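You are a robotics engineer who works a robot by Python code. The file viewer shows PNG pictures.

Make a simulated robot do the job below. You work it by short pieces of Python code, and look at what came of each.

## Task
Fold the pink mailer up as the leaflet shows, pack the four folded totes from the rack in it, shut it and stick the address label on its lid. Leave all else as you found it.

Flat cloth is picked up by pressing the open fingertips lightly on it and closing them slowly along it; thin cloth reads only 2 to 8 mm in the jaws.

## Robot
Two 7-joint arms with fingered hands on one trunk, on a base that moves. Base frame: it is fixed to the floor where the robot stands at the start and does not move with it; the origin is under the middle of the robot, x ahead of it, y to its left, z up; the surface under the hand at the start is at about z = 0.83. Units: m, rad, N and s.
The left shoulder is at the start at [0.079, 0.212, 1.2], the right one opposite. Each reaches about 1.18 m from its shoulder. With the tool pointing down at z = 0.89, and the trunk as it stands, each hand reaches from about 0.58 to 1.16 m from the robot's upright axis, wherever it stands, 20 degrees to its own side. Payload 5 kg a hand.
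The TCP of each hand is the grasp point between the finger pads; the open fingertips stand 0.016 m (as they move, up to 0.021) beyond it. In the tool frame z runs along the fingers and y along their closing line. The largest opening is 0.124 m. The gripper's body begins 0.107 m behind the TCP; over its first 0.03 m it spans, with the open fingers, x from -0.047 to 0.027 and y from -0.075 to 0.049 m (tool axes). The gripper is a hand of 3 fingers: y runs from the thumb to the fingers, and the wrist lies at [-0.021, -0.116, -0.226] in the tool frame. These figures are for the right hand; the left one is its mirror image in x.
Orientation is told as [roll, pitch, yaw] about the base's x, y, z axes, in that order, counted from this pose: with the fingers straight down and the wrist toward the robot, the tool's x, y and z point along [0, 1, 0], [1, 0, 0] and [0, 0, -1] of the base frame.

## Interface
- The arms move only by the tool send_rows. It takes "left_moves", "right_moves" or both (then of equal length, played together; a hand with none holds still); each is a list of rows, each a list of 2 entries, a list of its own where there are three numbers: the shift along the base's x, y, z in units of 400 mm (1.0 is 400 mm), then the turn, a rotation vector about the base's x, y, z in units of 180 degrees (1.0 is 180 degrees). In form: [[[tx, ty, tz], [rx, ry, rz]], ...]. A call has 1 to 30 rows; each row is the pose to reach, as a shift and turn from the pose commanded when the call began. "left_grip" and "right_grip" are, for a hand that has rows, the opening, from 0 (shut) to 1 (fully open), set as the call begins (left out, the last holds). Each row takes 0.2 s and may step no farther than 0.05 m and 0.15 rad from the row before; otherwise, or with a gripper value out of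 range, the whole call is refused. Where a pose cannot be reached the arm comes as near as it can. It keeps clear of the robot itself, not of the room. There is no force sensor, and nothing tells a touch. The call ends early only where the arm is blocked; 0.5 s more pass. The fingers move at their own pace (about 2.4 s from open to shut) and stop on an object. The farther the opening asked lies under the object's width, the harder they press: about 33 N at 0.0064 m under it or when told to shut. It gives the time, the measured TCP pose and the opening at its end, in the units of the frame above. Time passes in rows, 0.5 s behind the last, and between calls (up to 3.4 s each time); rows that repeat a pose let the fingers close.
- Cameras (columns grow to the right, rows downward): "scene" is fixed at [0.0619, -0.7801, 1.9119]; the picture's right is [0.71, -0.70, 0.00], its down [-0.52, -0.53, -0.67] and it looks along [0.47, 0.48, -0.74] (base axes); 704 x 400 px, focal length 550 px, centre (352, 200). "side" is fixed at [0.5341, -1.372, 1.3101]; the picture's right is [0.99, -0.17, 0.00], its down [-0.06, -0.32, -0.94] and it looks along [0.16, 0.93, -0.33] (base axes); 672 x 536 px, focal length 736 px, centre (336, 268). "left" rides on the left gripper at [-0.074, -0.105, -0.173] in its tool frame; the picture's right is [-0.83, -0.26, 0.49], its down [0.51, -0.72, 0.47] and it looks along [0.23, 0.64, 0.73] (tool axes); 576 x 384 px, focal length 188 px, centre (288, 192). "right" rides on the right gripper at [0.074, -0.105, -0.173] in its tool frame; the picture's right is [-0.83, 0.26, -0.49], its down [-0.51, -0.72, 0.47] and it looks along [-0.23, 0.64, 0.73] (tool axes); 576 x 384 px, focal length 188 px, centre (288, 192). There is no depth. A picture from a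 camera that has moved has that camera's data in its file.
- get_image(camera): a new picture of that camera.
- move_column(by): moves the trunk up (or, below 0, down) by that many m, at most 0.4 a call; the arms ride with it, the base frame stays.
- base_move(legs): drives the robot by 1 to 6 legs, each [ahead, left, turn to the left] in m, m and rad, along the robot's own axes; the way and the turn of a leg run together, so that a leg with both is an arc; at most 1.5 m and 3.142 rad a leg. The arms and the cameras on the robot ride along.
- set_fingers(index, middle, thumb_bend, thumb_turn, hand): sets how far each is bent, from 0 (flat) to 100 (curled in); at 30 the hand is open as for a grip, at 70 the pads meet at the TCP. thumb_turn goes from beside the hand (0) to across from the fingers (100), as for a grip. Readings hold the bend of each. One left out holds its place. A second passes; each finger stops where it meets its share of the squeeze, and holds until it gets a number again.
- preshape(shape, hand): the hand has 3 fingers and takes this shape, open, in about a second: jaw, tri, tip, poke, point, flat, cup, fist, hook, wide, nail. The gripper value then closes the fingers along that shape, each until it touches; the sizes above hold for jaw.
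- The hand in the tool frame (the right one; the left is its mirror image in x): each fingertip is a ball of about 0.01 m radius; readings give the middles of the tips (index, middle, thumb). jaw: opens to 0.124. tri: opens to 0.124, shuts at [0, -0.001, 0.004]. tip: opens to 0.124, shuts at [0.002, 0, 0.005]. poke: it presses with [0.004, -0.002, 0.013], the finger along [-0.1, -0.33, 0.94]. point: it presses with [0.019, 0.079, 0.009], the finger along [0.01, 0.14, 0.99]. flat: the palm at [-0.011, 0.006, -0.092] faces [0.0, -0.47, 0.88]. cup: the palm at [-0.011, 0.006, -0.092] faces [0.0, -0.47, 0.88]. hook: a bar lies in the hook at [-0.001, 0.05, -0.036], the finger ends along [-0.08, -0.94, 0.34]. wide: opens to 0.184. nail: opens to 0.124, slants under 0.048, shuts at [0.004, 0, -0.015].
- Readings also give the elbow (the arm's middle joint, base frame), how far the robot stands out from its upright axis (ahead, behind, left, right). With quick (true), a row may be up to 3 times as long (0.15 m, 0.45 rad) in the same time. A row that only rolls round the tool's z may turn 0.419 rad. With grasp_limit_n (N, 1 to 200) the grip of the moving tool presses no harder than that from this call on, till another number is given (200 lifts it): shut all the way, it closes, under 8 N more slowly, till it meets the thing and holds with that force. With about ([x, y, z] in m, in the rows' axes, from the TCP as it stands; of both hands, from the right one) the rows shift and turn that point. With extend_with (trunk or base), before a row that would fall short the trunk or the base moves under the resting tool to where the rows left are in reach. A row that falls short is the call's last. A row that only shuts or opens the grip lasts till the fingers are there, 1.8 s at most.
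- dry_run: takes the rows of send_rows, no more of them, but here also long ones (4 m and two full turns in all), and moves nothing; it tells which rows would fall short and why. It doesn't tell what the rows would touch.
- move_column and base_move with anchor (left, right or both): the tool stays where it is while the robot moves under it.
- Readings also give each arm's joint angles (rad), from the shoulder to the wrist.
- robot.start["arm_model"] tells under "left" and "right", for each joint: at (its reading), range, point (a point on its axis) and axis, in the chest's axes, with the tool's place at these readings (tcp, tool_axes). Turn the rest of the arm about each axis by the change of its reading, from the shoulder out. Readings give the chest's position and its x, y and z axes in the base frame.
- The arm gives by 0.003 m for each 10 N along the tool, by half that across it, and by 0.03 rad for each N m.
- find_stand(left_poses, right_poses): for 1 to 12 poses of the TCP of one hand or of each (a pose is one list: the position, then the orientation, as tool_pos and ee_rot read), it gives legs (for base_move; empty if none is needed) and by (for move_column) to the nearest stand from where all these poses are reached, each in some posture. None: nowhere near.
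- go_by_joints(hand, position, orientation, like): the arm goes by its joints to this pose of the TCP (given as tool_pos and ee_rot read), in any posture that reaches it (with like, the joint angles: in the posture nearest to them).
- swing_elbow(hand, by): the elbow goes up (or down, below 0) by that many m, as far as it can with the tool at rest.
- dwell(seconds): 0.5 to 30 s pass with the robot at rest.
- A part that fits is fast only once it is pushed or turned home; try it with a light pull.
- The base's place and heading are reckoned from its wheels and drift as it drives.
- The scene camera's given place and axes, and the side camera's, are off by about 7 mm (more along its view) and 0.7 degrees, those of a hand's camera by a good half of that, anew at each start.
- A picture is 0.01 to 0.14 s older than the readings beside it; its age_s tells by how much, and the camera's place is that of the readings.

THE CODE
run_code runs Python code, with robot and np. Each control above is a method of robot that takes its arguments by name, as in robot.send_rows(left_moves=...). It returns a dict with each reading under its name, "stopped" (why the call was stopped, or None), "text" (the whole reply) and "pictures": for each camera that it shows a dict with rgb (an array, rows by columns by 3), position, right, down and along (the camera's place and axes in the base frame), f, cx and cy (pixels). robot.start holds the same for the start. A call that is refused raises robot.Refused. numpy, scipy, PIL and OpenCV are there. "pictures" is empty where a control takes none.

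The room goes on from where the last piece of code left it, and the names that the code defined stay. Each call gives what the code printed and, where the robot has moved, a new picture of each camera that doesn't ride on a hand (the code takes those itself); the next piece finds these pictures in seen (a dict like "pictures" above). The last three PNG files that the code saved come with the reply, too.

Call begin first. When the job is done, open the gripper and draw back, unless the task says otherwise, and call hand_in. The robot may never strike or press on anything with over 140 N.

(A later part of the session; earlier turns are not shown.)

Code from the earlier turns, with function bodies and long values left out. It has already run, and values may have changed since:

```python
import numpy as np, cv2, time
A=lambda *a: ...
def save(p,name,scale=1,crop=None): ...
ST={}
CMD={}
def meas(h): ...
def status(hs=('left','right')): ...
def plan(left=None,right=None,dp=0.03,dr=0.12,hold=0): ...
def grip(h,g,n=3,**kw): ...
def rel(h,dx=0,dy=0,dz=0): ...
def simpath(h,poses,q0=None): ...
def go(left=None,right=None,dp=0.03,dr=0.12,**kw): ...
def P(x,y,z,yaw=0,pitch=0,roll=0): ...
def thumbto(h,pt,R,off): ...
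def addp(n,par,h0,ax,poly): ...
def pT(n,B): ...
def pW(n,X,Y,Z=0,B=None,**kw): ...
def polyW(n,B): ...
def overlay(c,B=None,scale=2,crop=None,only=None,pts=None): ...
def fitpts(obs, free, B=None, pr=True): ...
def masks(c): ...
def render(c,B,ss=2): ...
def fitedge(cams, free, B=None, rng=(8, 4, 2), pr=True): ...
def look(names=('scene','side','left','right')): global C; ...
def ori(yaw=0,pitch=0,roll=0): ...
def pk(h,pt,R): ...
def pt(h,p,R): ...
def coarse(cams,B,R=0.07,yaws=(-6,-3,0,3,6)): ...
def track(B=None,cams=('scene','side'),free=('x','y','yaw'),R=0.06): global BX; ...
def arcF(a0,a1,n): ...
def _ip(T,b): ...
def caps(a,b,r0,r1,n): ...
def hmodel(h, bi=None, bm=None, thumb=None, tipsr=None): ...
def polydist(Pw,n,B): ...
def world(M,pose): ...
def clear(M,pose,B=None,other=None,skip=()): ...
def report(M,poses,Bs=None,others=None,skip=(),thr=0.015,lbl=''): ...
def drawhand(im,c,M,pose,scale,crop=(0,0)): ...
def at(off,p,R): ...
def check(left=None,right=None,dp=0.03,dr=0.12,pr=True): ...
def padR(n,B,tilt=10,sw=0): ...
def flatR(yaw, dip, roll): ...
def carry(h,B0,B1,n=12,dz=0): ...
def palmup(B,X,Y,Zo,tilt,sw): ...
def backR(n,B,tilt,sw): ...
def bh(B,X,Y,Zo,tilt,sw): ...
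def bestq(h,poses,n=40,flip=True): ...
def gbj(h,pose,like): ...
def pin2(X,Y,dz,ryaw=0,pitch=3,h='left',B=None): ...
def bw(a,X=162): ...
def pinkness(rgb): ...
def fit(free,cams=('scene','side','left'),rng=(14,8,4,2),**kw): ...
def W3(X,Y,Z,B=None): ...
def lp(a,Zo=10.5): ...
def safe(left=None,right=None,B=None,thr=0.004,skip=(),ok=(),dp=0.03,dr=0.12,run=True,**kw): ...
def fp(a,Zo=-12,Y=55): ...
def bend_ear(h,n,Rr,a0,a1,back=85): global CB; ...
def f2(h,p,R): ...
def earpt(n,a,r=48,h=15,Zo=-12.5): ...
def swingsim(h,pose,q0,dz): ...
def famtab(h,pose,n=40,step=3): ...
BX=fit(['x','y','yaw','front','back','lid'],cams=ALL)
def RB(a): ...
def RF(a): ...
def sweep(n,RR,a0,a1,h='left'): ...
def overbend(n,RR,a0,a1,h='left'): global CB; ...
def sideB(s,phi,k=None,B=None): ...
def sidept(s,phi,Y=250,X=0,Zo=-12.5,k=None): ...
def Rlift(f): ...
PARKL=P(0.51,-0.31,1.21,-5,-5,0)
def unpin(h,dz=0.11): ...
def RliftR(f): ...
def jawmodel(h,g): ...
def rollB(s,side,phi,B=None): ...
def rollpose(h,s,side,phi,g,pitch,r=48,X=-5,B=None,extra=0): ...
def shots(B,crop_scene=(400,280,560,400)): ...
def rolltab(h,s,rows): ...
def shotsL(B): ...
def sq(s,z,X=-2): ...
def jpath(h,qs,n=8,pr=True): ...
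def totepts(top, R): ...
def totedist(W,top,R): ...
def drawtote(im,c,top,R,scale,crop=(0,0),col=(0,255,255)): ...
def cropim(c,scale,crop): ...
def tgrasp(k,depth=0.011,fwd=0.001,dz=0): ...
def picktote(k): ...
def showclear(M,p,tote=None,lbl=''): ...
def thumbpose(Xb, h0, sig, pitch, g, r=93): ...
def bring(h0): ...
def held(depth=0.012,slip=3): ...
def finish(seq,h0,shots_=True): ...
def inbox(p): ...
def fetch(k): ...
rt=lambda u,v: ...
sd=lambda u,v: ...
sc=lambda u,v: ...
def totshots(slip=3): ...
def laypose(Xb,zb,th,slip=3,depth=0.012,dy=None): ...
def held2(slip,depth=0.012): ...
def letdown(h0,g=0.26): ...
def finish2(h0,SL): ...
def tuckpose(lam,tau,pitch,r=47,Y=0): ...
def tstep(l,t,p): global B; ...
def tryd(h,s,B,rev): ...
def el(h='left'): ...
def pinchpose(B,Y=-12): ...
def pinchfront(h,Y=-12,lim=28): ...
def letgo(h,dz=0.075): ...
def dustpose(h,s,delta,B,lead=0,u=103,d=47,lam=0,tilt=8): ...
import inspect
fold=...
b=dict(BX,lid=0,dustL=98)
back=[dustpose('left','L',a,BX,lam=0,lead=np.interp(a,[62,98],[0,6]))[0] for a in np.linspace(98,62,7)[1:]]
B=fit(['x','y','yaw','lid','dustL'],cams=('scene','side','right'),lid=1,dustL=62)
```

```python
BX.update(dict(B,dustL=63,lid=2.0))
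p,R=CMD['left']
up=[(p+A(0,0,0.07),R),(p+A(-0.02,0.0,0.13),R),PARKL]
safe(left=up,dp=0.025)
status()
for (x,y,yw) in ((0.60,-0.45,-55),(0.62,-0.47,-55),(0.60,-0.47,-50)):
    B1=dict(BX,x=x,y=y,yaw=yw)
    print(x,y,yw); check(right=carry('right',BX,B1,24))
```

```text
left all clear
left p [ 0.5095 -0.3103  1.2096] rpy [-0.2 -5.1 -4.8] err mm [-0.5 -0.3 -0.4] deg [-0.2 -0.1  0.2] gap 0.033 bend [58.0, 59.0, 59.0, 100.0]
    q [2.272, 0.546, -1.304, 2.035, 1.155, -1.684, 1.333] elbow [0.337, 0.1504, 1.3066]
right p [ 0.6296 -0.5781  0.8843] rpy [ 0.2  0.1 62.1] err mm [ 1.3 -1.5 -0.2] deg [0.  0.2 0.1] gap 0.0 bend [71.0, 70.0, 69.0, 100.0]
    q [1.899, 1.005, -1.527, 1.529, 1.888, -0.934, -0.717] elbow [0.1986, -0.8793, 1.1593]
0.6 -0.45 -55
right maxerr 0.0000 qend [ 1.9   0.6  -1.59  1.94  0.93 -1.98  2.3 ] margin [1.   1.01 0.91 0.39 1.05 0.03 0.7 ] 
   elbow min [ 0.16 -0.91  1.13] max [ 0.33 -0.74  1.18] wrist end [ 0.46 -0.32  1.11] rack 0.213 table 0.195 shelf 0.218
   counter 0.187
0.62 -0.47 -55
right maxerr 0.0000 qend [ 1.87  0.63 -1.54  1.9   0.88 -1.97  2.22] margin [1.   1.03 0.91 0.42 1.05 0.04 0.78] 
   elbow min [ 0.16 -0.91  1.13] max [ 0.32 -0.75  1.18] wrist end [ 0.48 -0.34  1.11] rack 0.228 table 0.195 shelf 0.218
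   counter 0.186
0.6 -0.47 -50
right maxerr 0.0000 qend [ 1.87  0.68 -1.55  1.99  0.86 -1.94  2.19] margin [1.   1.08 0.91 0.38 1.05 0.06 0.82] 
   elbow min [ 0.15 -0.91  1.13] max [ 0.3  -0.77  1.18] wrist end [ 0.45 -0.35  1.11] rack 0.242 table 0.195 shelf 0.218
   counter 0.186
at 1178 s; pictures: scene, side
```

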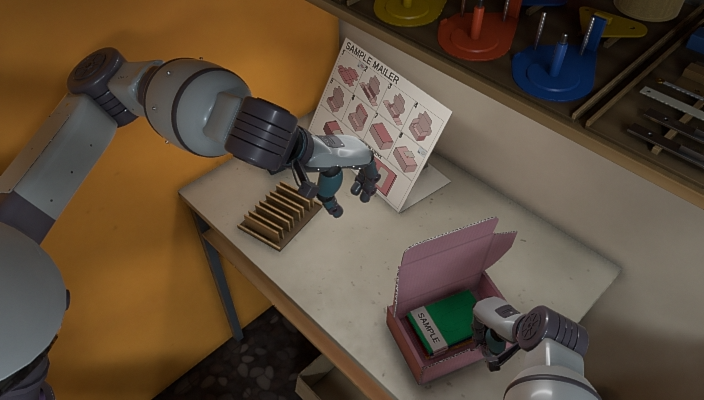

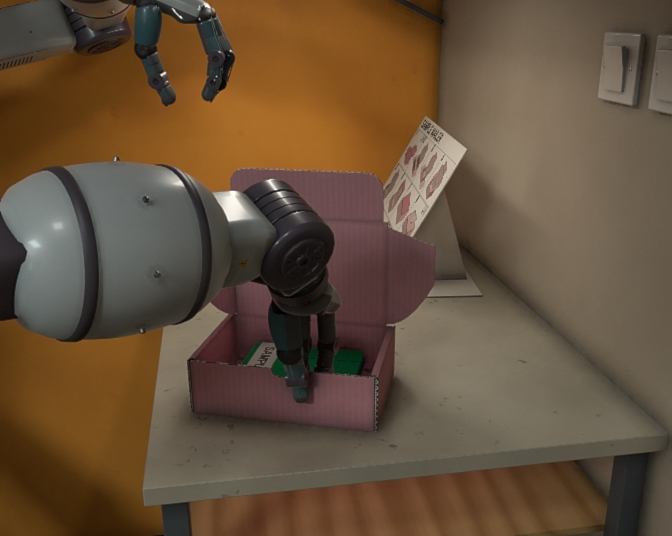

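```python
look(); B=fit(['x','y','yaw','lid'],cams=('scene','side')); BX.update(B)
B1=dict(BX,x=0.61,y=-0.47,yaw=8)
path=carry('right',BX,B1,14)
check(right=path)
ML=hmodel('left'); MR=hmodel('right')
print(min(clear(MR,pz,B1,(ML,meas('left')),skip=())['other'][0] if 'other' in clear(MR,pz,B1,(ML,meas('left'))) else 9 for pz in path), clear(MR,path[-1],B1,(ML,meas('left'))).keys())
```

```text
{'x': 0.6302, 'y': -0.4999, 'yaw': 68.4758, 'lid': 3.438} n 369 med 0.34
right maxerr 0.0000 qend [ 1.93  1.06 -1.63  2.1   0.81 -1.15  1.19] margin [1.   1.44 0.91 0.41 1.04 0.86 1.81] 
   elbow min [ 0.16 -0.91  1.17] max [ 0.19 -0.89  1.18] wrist end [ 0.43 -0.53  1.11] rack 0.410 table 0.195 shelf 0.218
   counter 0.186
0.16693967785764344 dict_keys(['base', 'front', 'back', 'lid', 'tuck', 'earFL', 'earBL', 'sideL', 'stripL', 'innerL', 'dustL', 'earFR', 'earBR', 'sideR', 'stripR', 'innerR', 'dustR', 'table', 'wall', 'rack', 'lwall', 'disp', 'counter', 'items', 'shelf', 'leaflet', 'other'])
at 1178 s; pictures: none, as the robot has not moved
```

```python
go(right=path,dp=0.01,dr=0.07,hold=1)
BX.update(B1)
letgo('right')
RESTR=P(0.52,-0.68,1.05,20,0,0)
look(); B=fit(['x','y','yaw','lid','dustL'],cams=('scene','side','right'),yaw=5); BX.update(B)
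safe(right=[rel('right',-0.04,0,0.04)[0] if isinstance(rel('right',0,0,0),list) else rel('right',-0.04,0,0.04),RESTR],dp=0.03)
look(); B=fit(['x','y','yaw','lid','dustL'],cams=('scene','side','left')); BX.update(B)
save(overlay(C['scene'],B,3,(340,150,580,390)),'a'); save(overlay(C['side'],B,2,(130,120,500,480)),'b'); save(overlay(C['left'],B,2),'c')
```

```text
{'x': 0.6046, 'y': -0.4592, 'yaw': 16.2755, 'lid': 4.6616, 'dustL': 64.6465} n 488 med 0.37
right all clear
{'x': 0.6041, 'y': -0.459, 'yaw': 16.4066, 'lid': 4.865, 'dustL': 61.7598} n 720 med 0.53
at 1190 s; pictures: scene, side, a.png, b.png, c.png
```

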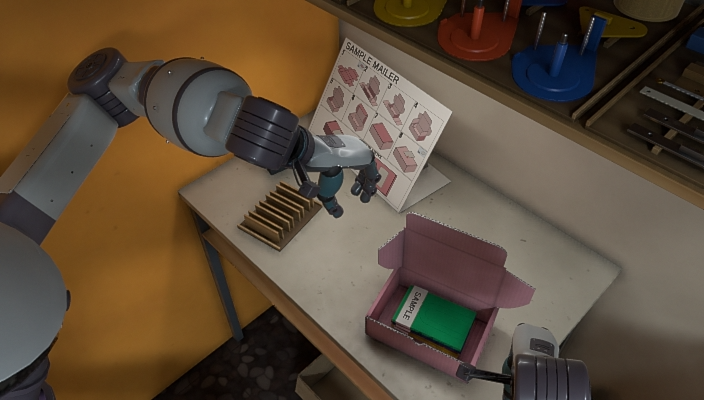

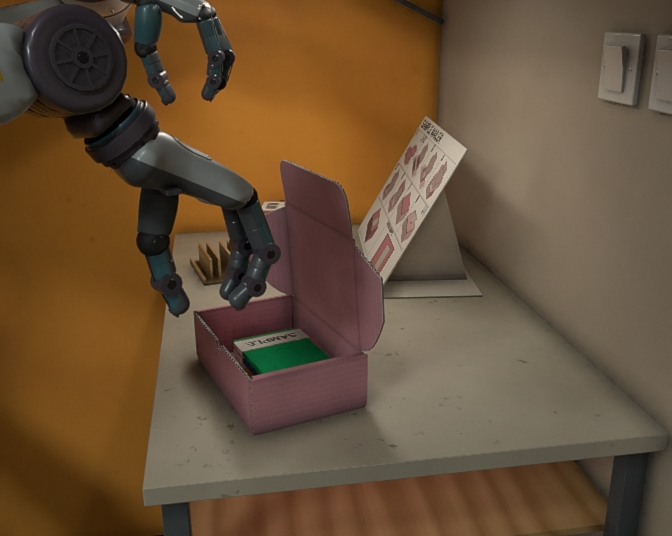

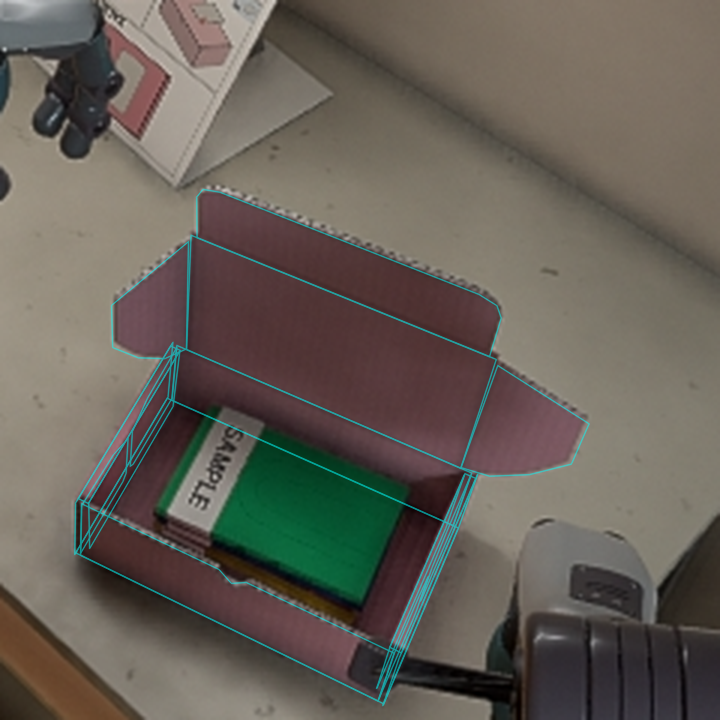

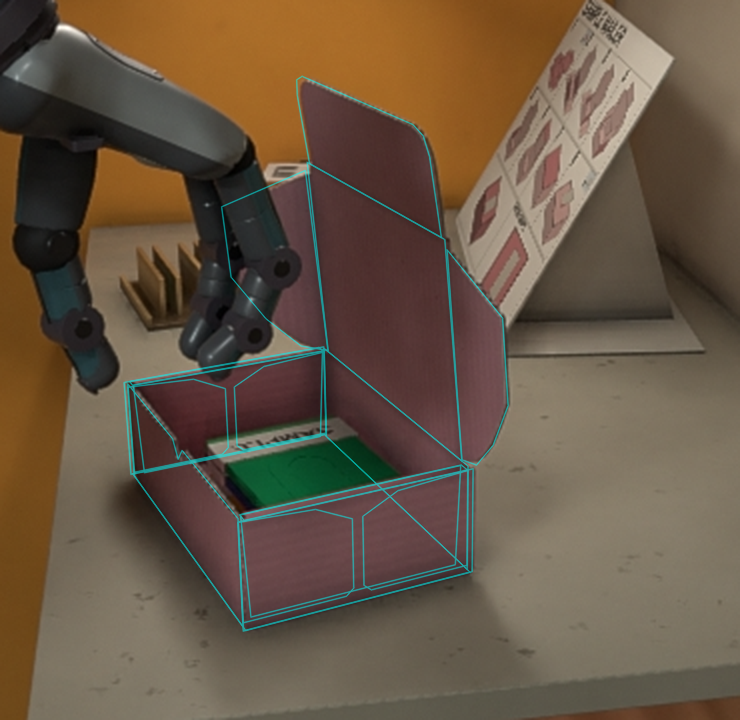

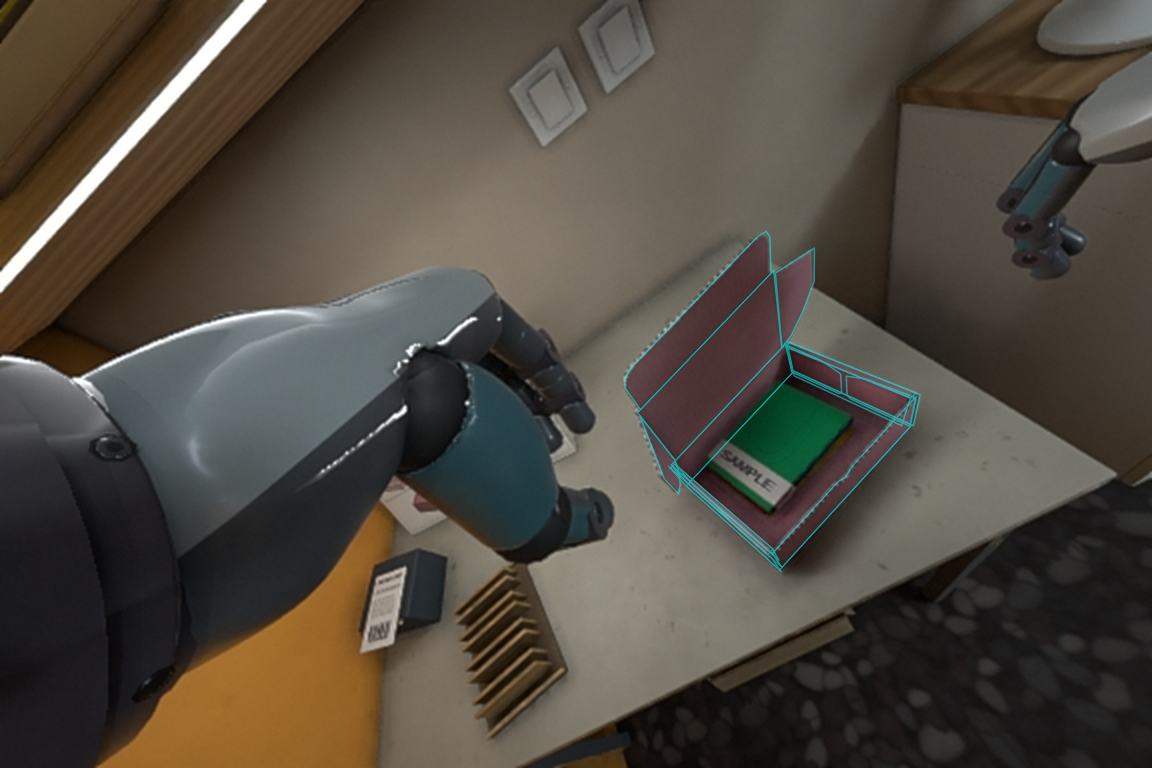

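```python
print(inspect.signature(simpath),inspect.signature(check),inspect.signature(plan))
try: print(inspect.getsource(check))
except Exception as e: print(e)
def simcarry(h,B0,B1,Y,n=12):
    out=[]
    for t in np.linspace(0,1,n+1):
        B={k:B0[k]+(B1[k]-B0[k])*t for k in B0}; out.append(pinchpose(B,Y))
    return out
for (x,y,yw) in ((0.61,-0.46,-55),(0.62,-0.49,-55),(0.61,-0.48,-48)):
    B1=dict(BX,x=x,y=y,yaw=yw,lid=3); print('---',x,y,yw)
    pl=simcarry('left',BX,B1,28)
    check(left=[(pl[0][0]+A(0,0,0.07),pl[0][1])]+pl)
    p0=dustpose('right','R',0,B1,lam=3)[0]
    f=[dustpose('right','R',a,B1,lam=0,lead=6)[0] for a in np.linspace(0,98,8)]
    mid=P(0.5,-0.68,1.12,70,0,0)
    check(right=[mid,(p0[0]+A(0,0,0.08),p0[1])]+f)
```

```text
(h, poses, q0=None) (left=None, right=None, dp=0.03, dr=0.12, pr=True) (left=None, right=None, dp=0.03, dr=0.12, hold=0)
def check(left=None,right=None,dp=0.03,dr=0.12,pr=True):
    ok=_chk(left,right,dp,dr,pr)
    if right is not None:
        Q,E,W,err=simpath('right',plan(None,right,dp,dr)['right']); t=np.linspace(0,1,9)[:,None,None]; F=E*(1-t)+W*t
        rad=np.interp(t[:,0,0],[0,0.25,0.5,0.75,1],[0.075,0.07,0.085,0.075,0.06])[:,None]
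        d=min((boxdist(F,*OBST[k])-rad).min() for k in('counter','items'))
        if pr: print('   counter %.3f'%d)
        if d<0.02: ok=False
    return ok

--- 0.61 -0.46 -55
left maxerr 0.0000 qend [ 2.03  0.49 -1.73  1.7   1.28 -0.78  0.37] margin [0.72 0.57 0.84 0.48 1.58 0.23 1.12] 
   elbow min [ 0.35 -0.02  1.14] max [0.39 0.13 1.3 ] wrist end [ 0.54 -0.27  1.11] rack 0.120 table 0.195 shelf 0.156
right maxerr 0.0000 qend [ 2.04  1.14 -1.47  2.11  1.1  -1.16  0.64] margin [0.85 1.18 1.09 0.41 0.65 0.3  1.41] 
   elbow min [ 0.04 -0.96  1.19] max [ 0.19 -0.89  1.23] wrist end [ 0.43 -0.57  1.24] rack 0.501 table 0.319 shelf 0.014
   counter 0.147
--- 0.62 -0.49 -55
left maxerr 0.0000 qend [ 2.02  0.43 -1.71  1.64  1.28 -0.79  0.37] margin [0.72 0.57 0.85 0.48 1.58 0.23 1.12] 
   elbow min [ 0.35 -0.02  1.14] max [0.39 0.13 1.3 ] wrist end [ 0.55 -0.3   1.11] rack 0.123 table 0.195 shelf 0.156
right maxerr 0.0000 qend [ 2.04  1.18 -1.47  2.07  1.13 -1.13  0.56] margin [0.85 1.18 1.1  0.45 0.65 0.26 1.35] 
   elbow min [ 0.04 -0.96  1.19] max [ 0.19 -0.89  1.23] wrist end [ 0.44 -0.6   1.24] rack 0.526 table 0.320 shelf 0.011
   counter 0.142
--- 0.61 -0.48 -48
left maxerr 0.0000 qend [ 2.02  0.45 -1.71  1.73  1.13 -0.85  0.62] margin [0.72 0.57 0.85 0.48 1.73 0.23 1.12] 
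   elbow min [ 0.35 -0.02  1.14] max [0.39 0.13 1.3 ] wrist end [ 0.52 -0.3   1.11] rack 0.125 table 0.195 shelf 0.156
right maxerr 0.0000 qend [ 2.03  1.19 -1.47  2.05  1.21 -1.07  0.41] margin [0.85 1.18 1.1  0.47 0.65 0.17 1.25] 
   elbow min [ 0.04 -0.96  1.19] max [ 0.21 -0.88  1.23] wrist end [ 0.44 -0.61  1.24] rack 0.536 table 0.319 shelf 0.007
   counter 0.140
at 1190 s; pictures: none, as the robot has not moved
```

```python
pp,Rp=pinchpose(BX,28)
safe(left=[(pp+A(-0.02,0.02,0.20),ori(5,0))],dp=0.03)
pinchfront('left',28)
status()
look(); B=fit(['x','y','yaw'],cams=('scene','side','left','right')); BX.update(B)
B1=dict(BX,x=0.605,y=-0.465,yaw=-58)
path=carry('left',BX,B1,18)
print(check(left=path))
MR=hmodel('right')
print([ (k,round(v[0],3)) for t in np.linspace(0,1,6) for k,v in clear(MR,meas('right'),{k:BX[k]+(B1[k]-BX[k])*t for k in BX}).items() if v[0]<0.05])
```

```text
left all clear
left all clear
left all clear
left p [ 0.5216 -0.4532  0.8849] rpy [-0.1  0.2 16.1] err mm [-0.3  0.9  0.4] deg [-0.1  0.1 -0.3] gap 0.0 bend [71.0, 71.0, 70.0, 100.0]
    q [1.951, 0.169, -1.655, 1.777, 0.817, -1.703, 1.887] elbow [0.391, -0.021, 1.1479]
right p [ 0.5217 -0.6795  1.0494] rpy [ 0.3  0.3 20.2] err mm [ 1.7  0.5 -0.6] deg [0.2 0.4 0.2] gap 0.0362 bend [59.0, 59.0, 58.0, 100.0]
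    q [2.082, 1.386, -1.436, 1.979, 1.466, -1.075, 0.274] elbow [0.0395, -0.9563, 1.2193]
{'x': 0.601, 'y': -0.4587, 'yaw': 16.453} n 716 med 0.55
left maxerr 0.0000 qend [ 2.04  0.47 -1.74  1.68  1.34 -0.76  0.29] margin [0.93 0.6  0.83 0.64 1.52 0.35 1.17] 
   elbow min [ 0.36 -0.01  1.15] max [0.39 0.12 1.19] wrist end [ 0.55 -0.28  1.11] rack 0.121 table 0.195 shelf 0.220
True
[('dustR', np.float64(0.032)), ('dustR', np.float64(0.023))]
at 1198 s; pictures: scene, side
```

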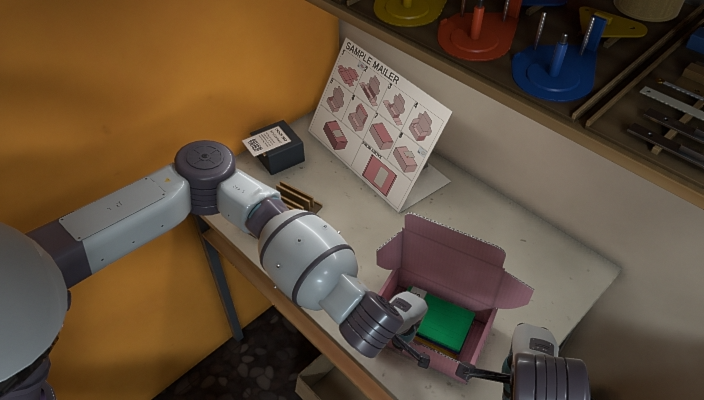

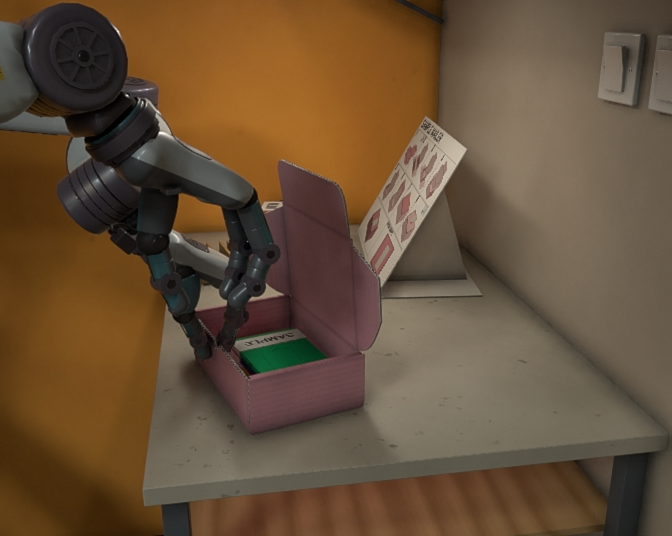

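```python
safe(right=[P(0.47,-0.75,1.07,60,0,0)],dp=0.03)
print([ (k,round(v[0],3)) for t in np.linspace(0,1,6) for k,v in clear(hmodel('right'),meas('right'),{k:BX[k]+(B1[k]-BX[k])*t for k in BX}).items() if v[0]<0.06])
go(left=path,dp=0.01,dr=0.07,hold=1)
BX.update(B1)
look(); B=fit(['x','y','yaw','lid'],cams=('scene','side','left','right'),yaw=-54); BX.update(B)
status()
save(overlay(C['scene'],B,3,(340,150,580,390)),'a'); save(overlay(C['side'],B,2,(130,120,500,480)),'b'); save(overlay(C['right'],B,2),'c')
```

```text
right all clear
[]
{'x': 0.6009, 'y': -0.4674, 'yaw': -61.328, 'lid': 4.0287} n 838 med 0.51
left p [ 0.5883 -0.3882  0.8841] rpy [ -0.3   0.2 -58. ] err mm [ 0.  -0.7 -0.4] deg [-0.   0.4  0.1] gap 0.0 bend [71.0, 70.0, 69.0, 100.0]
    q [2.012, 0.473, -1.714, 1.669, 1.337, -0.778, 0.274] elbow [0.3599, 0.1182, 1.185]
right p [ 0.4727 -0.7509  1.0709] rpy [ 0.3  0.4 60.3] err mm [ 2.7 -0.9  0.9] deg [-0.2  0.5  0.3] gap 0.0362 bend [59.0, 59.0, 58.0, 100.0]
    q [2.007, 1.443, -1.33, 1.765, 2.03, -1.269, -0.759] elbow [0.0072, -0.9622, 1.2214]
at 1208 s; pictures: scene, side, a.png, b.png, c.png
```

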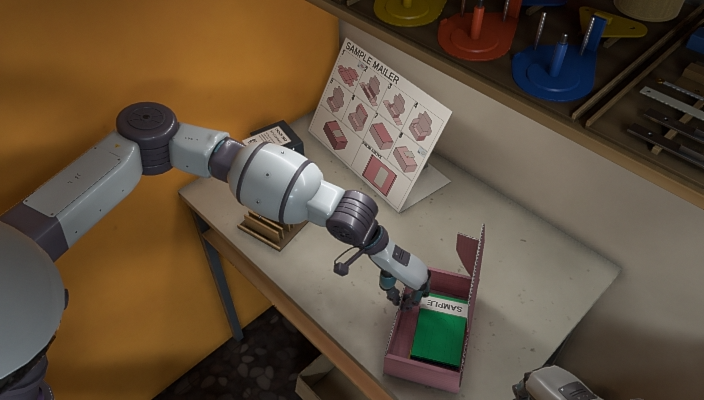

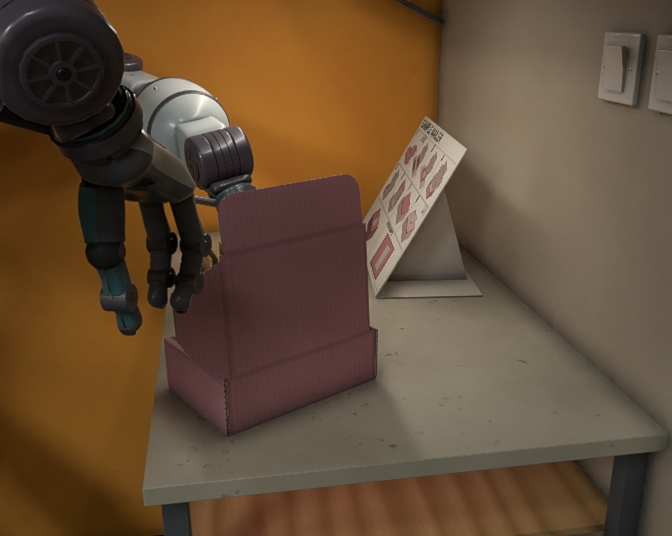

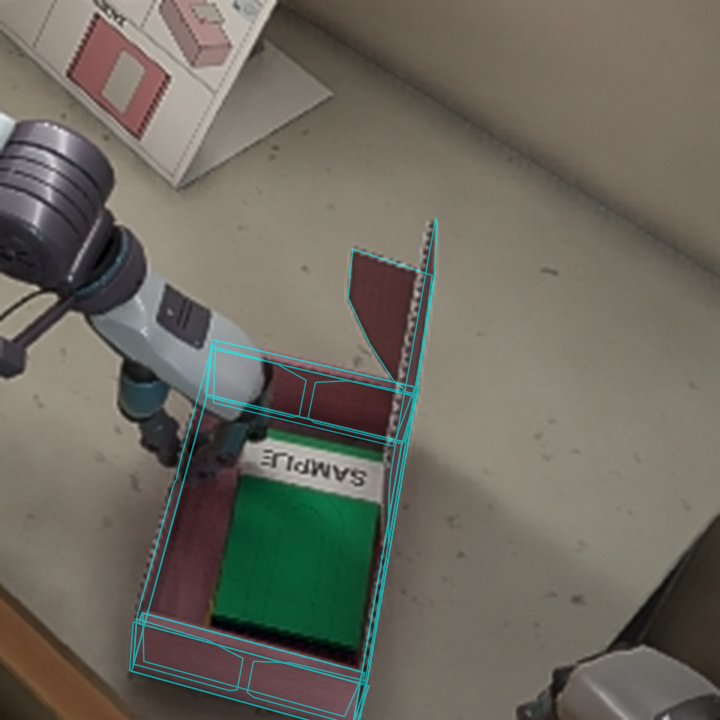

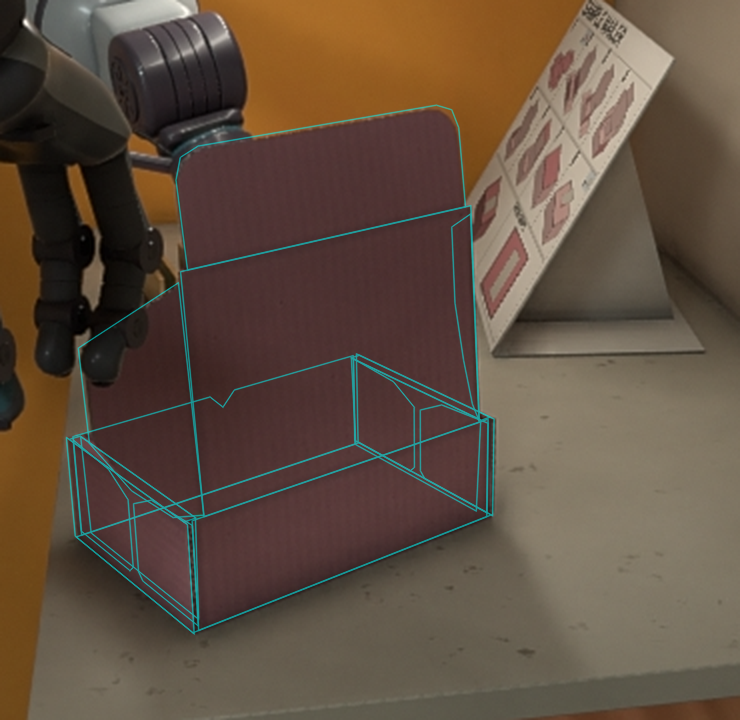

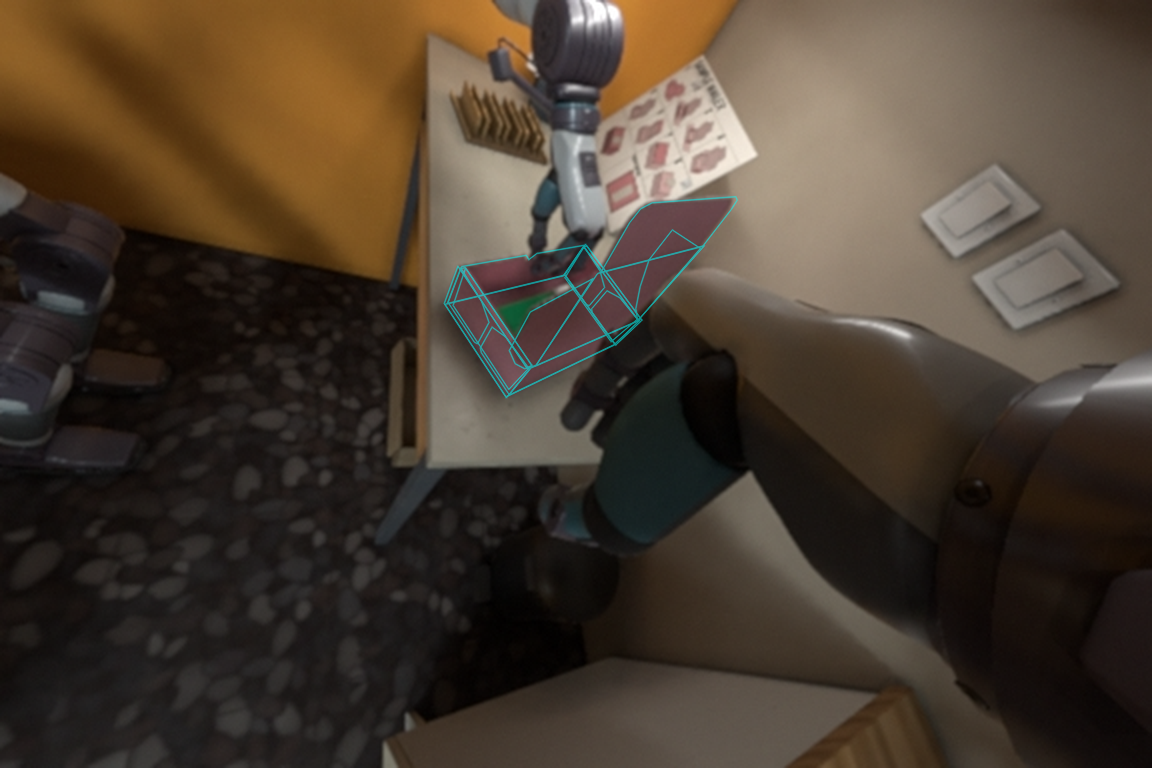

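```python
pre=dustpose('right','R',0,BX,lam=4,d=47+65)[0]; p0=dustpose('right','R',0,BX,lam=4)[0]
print(pre[0],p0[0])
fold=[dustpose('right','R',a,BX,lam=np.interp(a,[0,20],[4,0]),lead=np.interp(a,[0,20],[0,6]))[0] for a in np.linspace(0,98,15)[1:]]
check(right=[pre,p0]+fold)
safe(right=[pre],dp=0.025,hold=1)
look(); B=fit(['x','y','yaw','lid'],cams=('scene','side','left','right')); BX.update(B)
status()
save(overlay(C['scene'],B,3,(340,150,580,390)),'a'); save(overlay(C['side'],B,2,(60,60,500,480)),'b'); save(overlay(C['right'],B,2),'c')
```

```text
[ 0.4402 -0.6354  1.012 ] [ 0.4973 -0.6042  1.012 ]
right maxerr 0.0000 qend [ 2.02  1.15 -1.46  2.16  1.03 -1.24  0.79] margin [0.95 1.13 1.1  0.35 0.67 0.5  1.44] 
   elbow min [ 0.01 -0.96  1.19] max [ 0.15 -0.91  1.22] wrist end [ 0.41 -0.56  1.24] rack 0.493 table 0.320 shelf 0.103
   counter 0.126
right all clear
{'x': 0.6003, 'y': -0.4673, 'yaw': -61.4398, 'lid': 3.739} n 735 med 0.35
left p [ 0.5887 -0.3872  0.8852] rpy [ -0.3   0.2 -58. ] err mm [0.4 0.3 0.7] deg [0.  0.4 0. ] gap 0.0 bend [71.0, 70.0, 69.0, 100.0]
    q [1.998, 0.469, -1.717, 1.662, 1.335, -0.771, 0.272] elbow [0.3569, 0.1136, 1.1892]
right p [ 0.4411 -0.6375  1.0101] rpy [ -7.7   0.4 118.8] err mm [ 0.9 -2.1 -1.9] deg [-0.5  0.   0.1] gap 0.0362 bend [59.0, 59.0, 58.0, 100.0]
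    q [1.862, 1.257, -1.292, 1.812, 2.164, -1.517, -1.564] elbow [0.0908, -0.9372, 1.1943]
at 1211 s; pictures: scene, side, a.png, b.png, c.png
```

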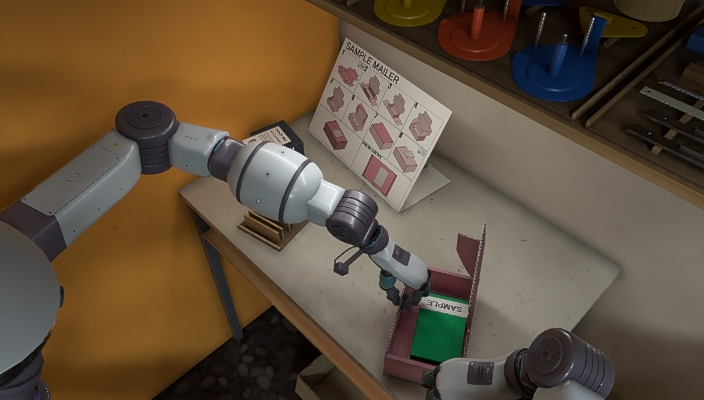

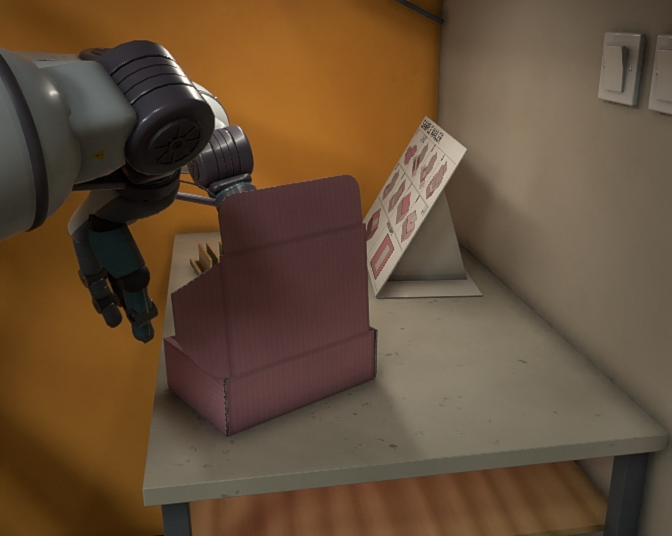

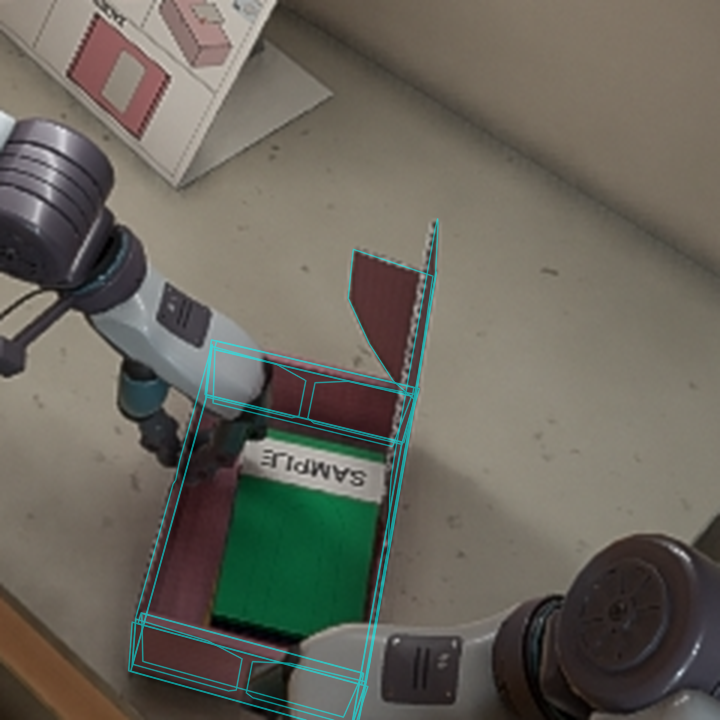

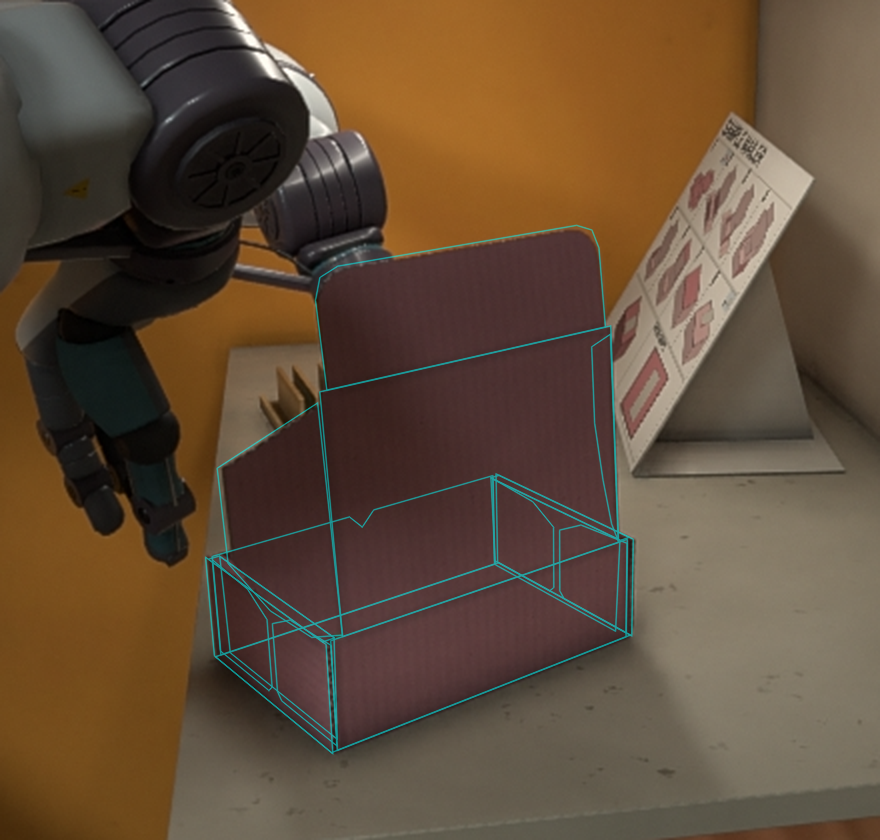

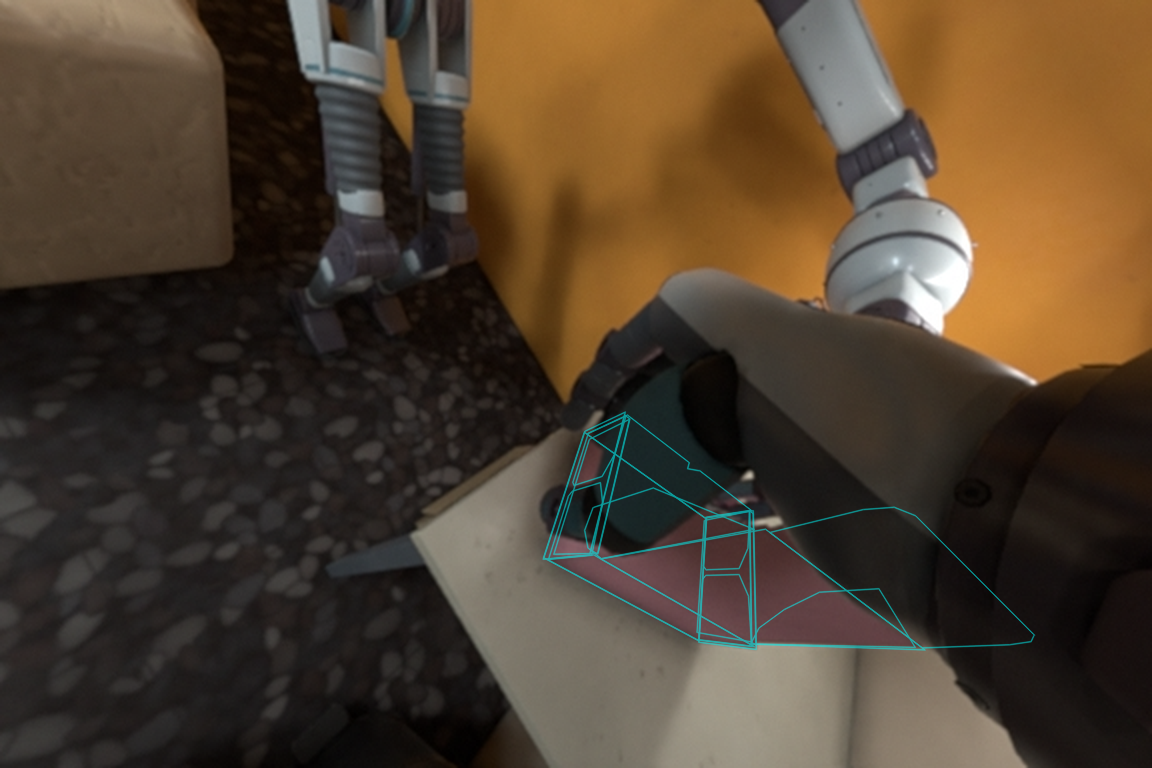

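```python
p0=dustpose('right','R',0,BX,lam=3.7)[0]
safe(right=[p0],dp=0.012,hold=1)
grip('right',0,grasp_limit_n=200)
fold=[dustpose('right','R',a,BX,lam=np.interp(a,[0,20],[3.7,0]),lead=np.interp(a,[0,20],[0,6]))[0] for a in np.linspace(0,98,15)[1:]]
print(min(clear(jawmodel('right',0)[0],pz,BX,(hmodel('left'),meas('left')))['other'][0] for pz in fold))
go(right=fold[:7],dp=0.01,dr=0.07,hold=1)
status(); look()
b=dict(BX,lid=0,dustR=49)
save(overlay(C['scene'],b,3,(340,150,580,390)),'a'); save(overlay(C['side'],b,2,(60,60,500,480)),'b'); save(overlay(C['left'],b,2),'c')
```

```text
right all clear
0.08636537121075305
left p [ 0.589  -0.3877  0.8854] rpy [ -0.5   0.2 -58.2] err mm [ 0.7 -0.2  0.9] deg [-0.1  0.5 -0.2] gap 0.0 bend [71.0, 71.0, 70.0, 100.0]
    q [2.002, 0.469, -1.716, 1.66, 1.34, -0.773, 0.269] elbow [0.3558, 0.1121, 1.1858]
right p [ 0.4975 -0.5708  1.0134] rpy [-7.6 -1.  64.3] err mm [ 1.3 -1.7  1.2] deg [0.3 0.2 0.7] gap 0.0003 bend [74.0, 71.0, 66.0, 100.0]
    q [1.895, 1.274, -1.337, 2.012, 1.721, -1.0, -0.48] elbow [0.089, -0.9416, 1.201]
at 1220 s; pictures: scene, side, a.png, b.png, c.png
```

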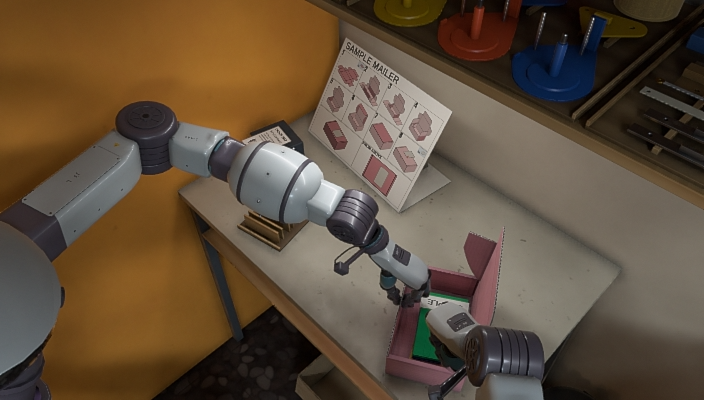

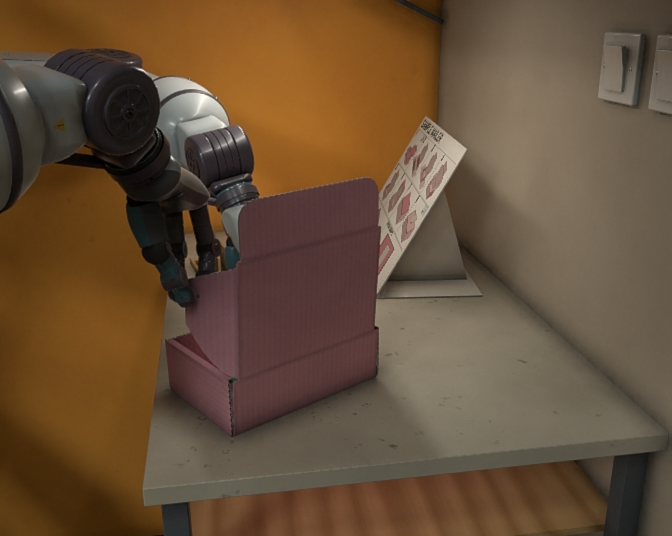

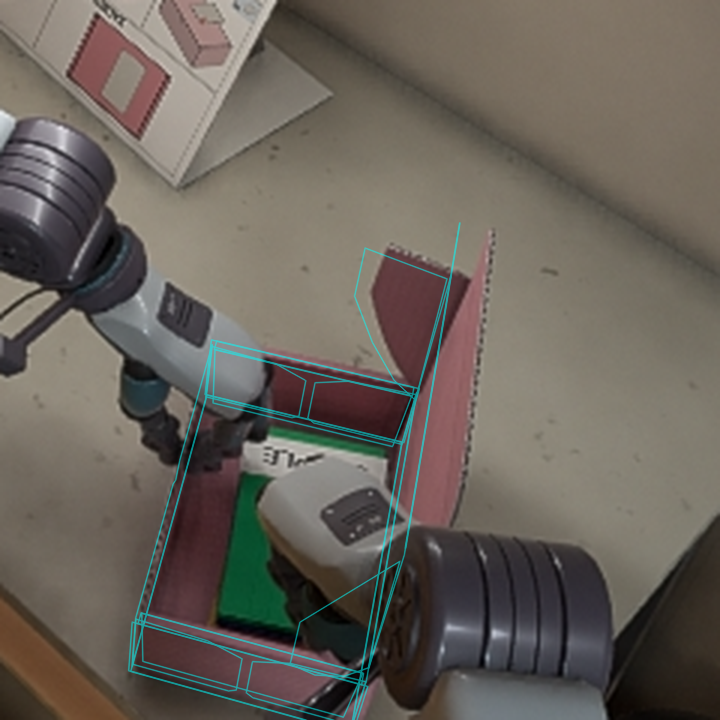

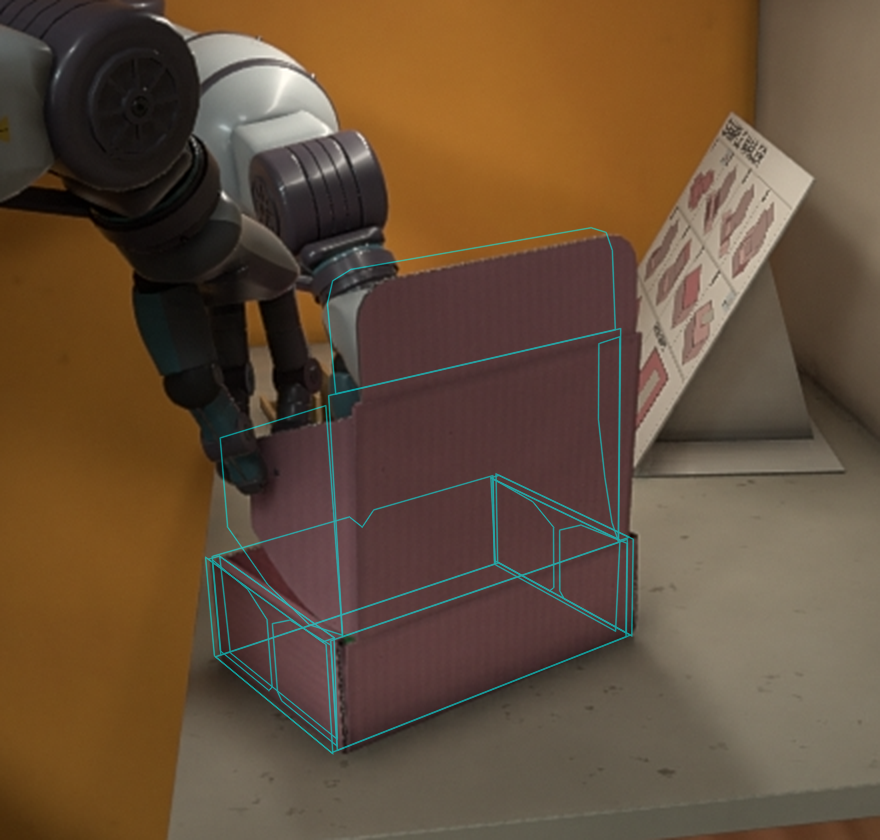

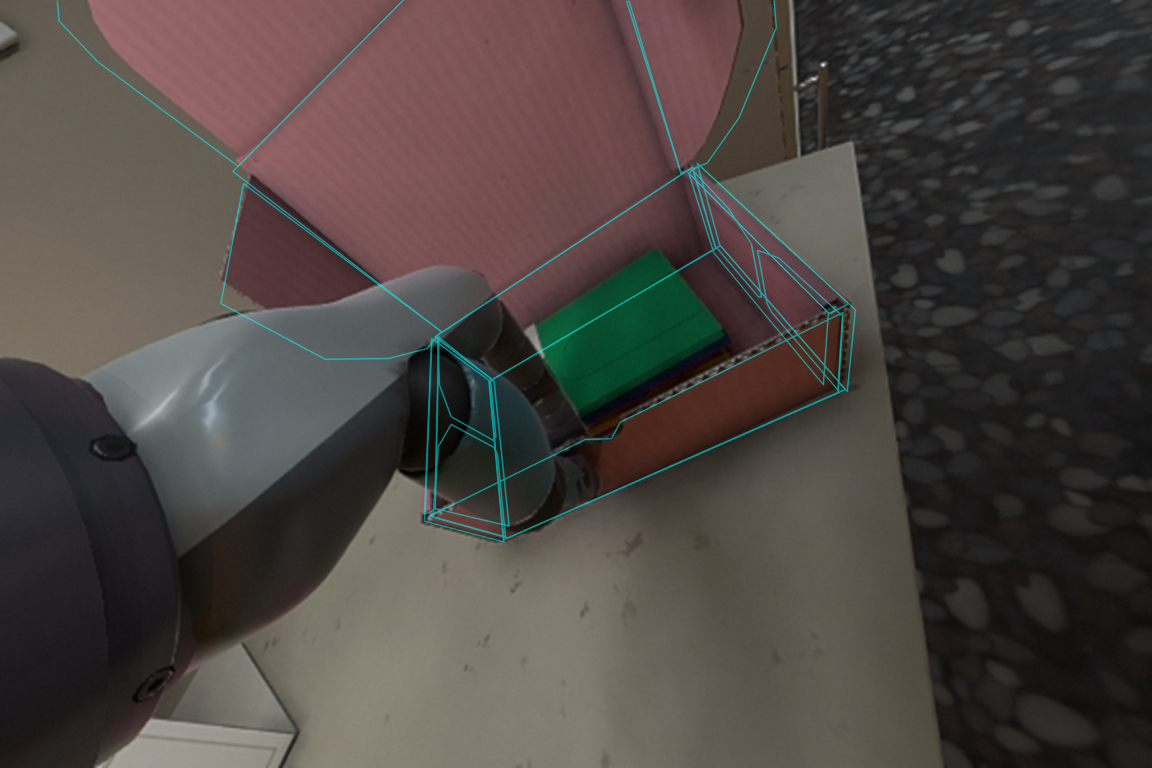

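```python
B=fit(['x','y','yaw','lid','dustR'],cams=('scene','side','left'),lid=-5,dustR=58)
save(overlay(C['scene'],B,3,(340,150,580,390)),'a'); save(overlay(C['side'],B,2,(60,60,500,480)),'b'); save(overlay(C['left'],B,2),'c')
Rf,tf=pT('dustR',B)
print(ST['right'].keys() if isinstance(ST.get('right'),dict) else ST.keys())
```

```text
{'x': 0.6038, 'y': -0.468, 'yaw': -60.567, 'lid': -5.4694, 'dustR': 58.3884} n 473 med 0.68
dict_keys(['stopped', 'clock', 'left_tool_pos', 'left_ee_rot', 'left_finger_gap', 'left_shape', 'left_bend', 'left_fingertips', 'left_joint angles', 'left_elbow', 'right_tool_pos', 'right_ee_rot', 'right_finger_gap', 'right_shape', 'right_bend', 'right_fingertips', 'right_joint angles', 'right_elbow', 'trunk travel left (down, up)', 'robot x, y, heading', 'stands out', 'chest position', 'chest axes', 'arm_model', "left joints allow a turn about the tool's z of", 'stopped in row 2 (left hand)', 'stopped in leg 1', 'right hand out of reach, approached as far as the arm can', "right joints allow a turn about the tool's z of"])
at 1220 s; pictures: a.png, b.png, c.png
```

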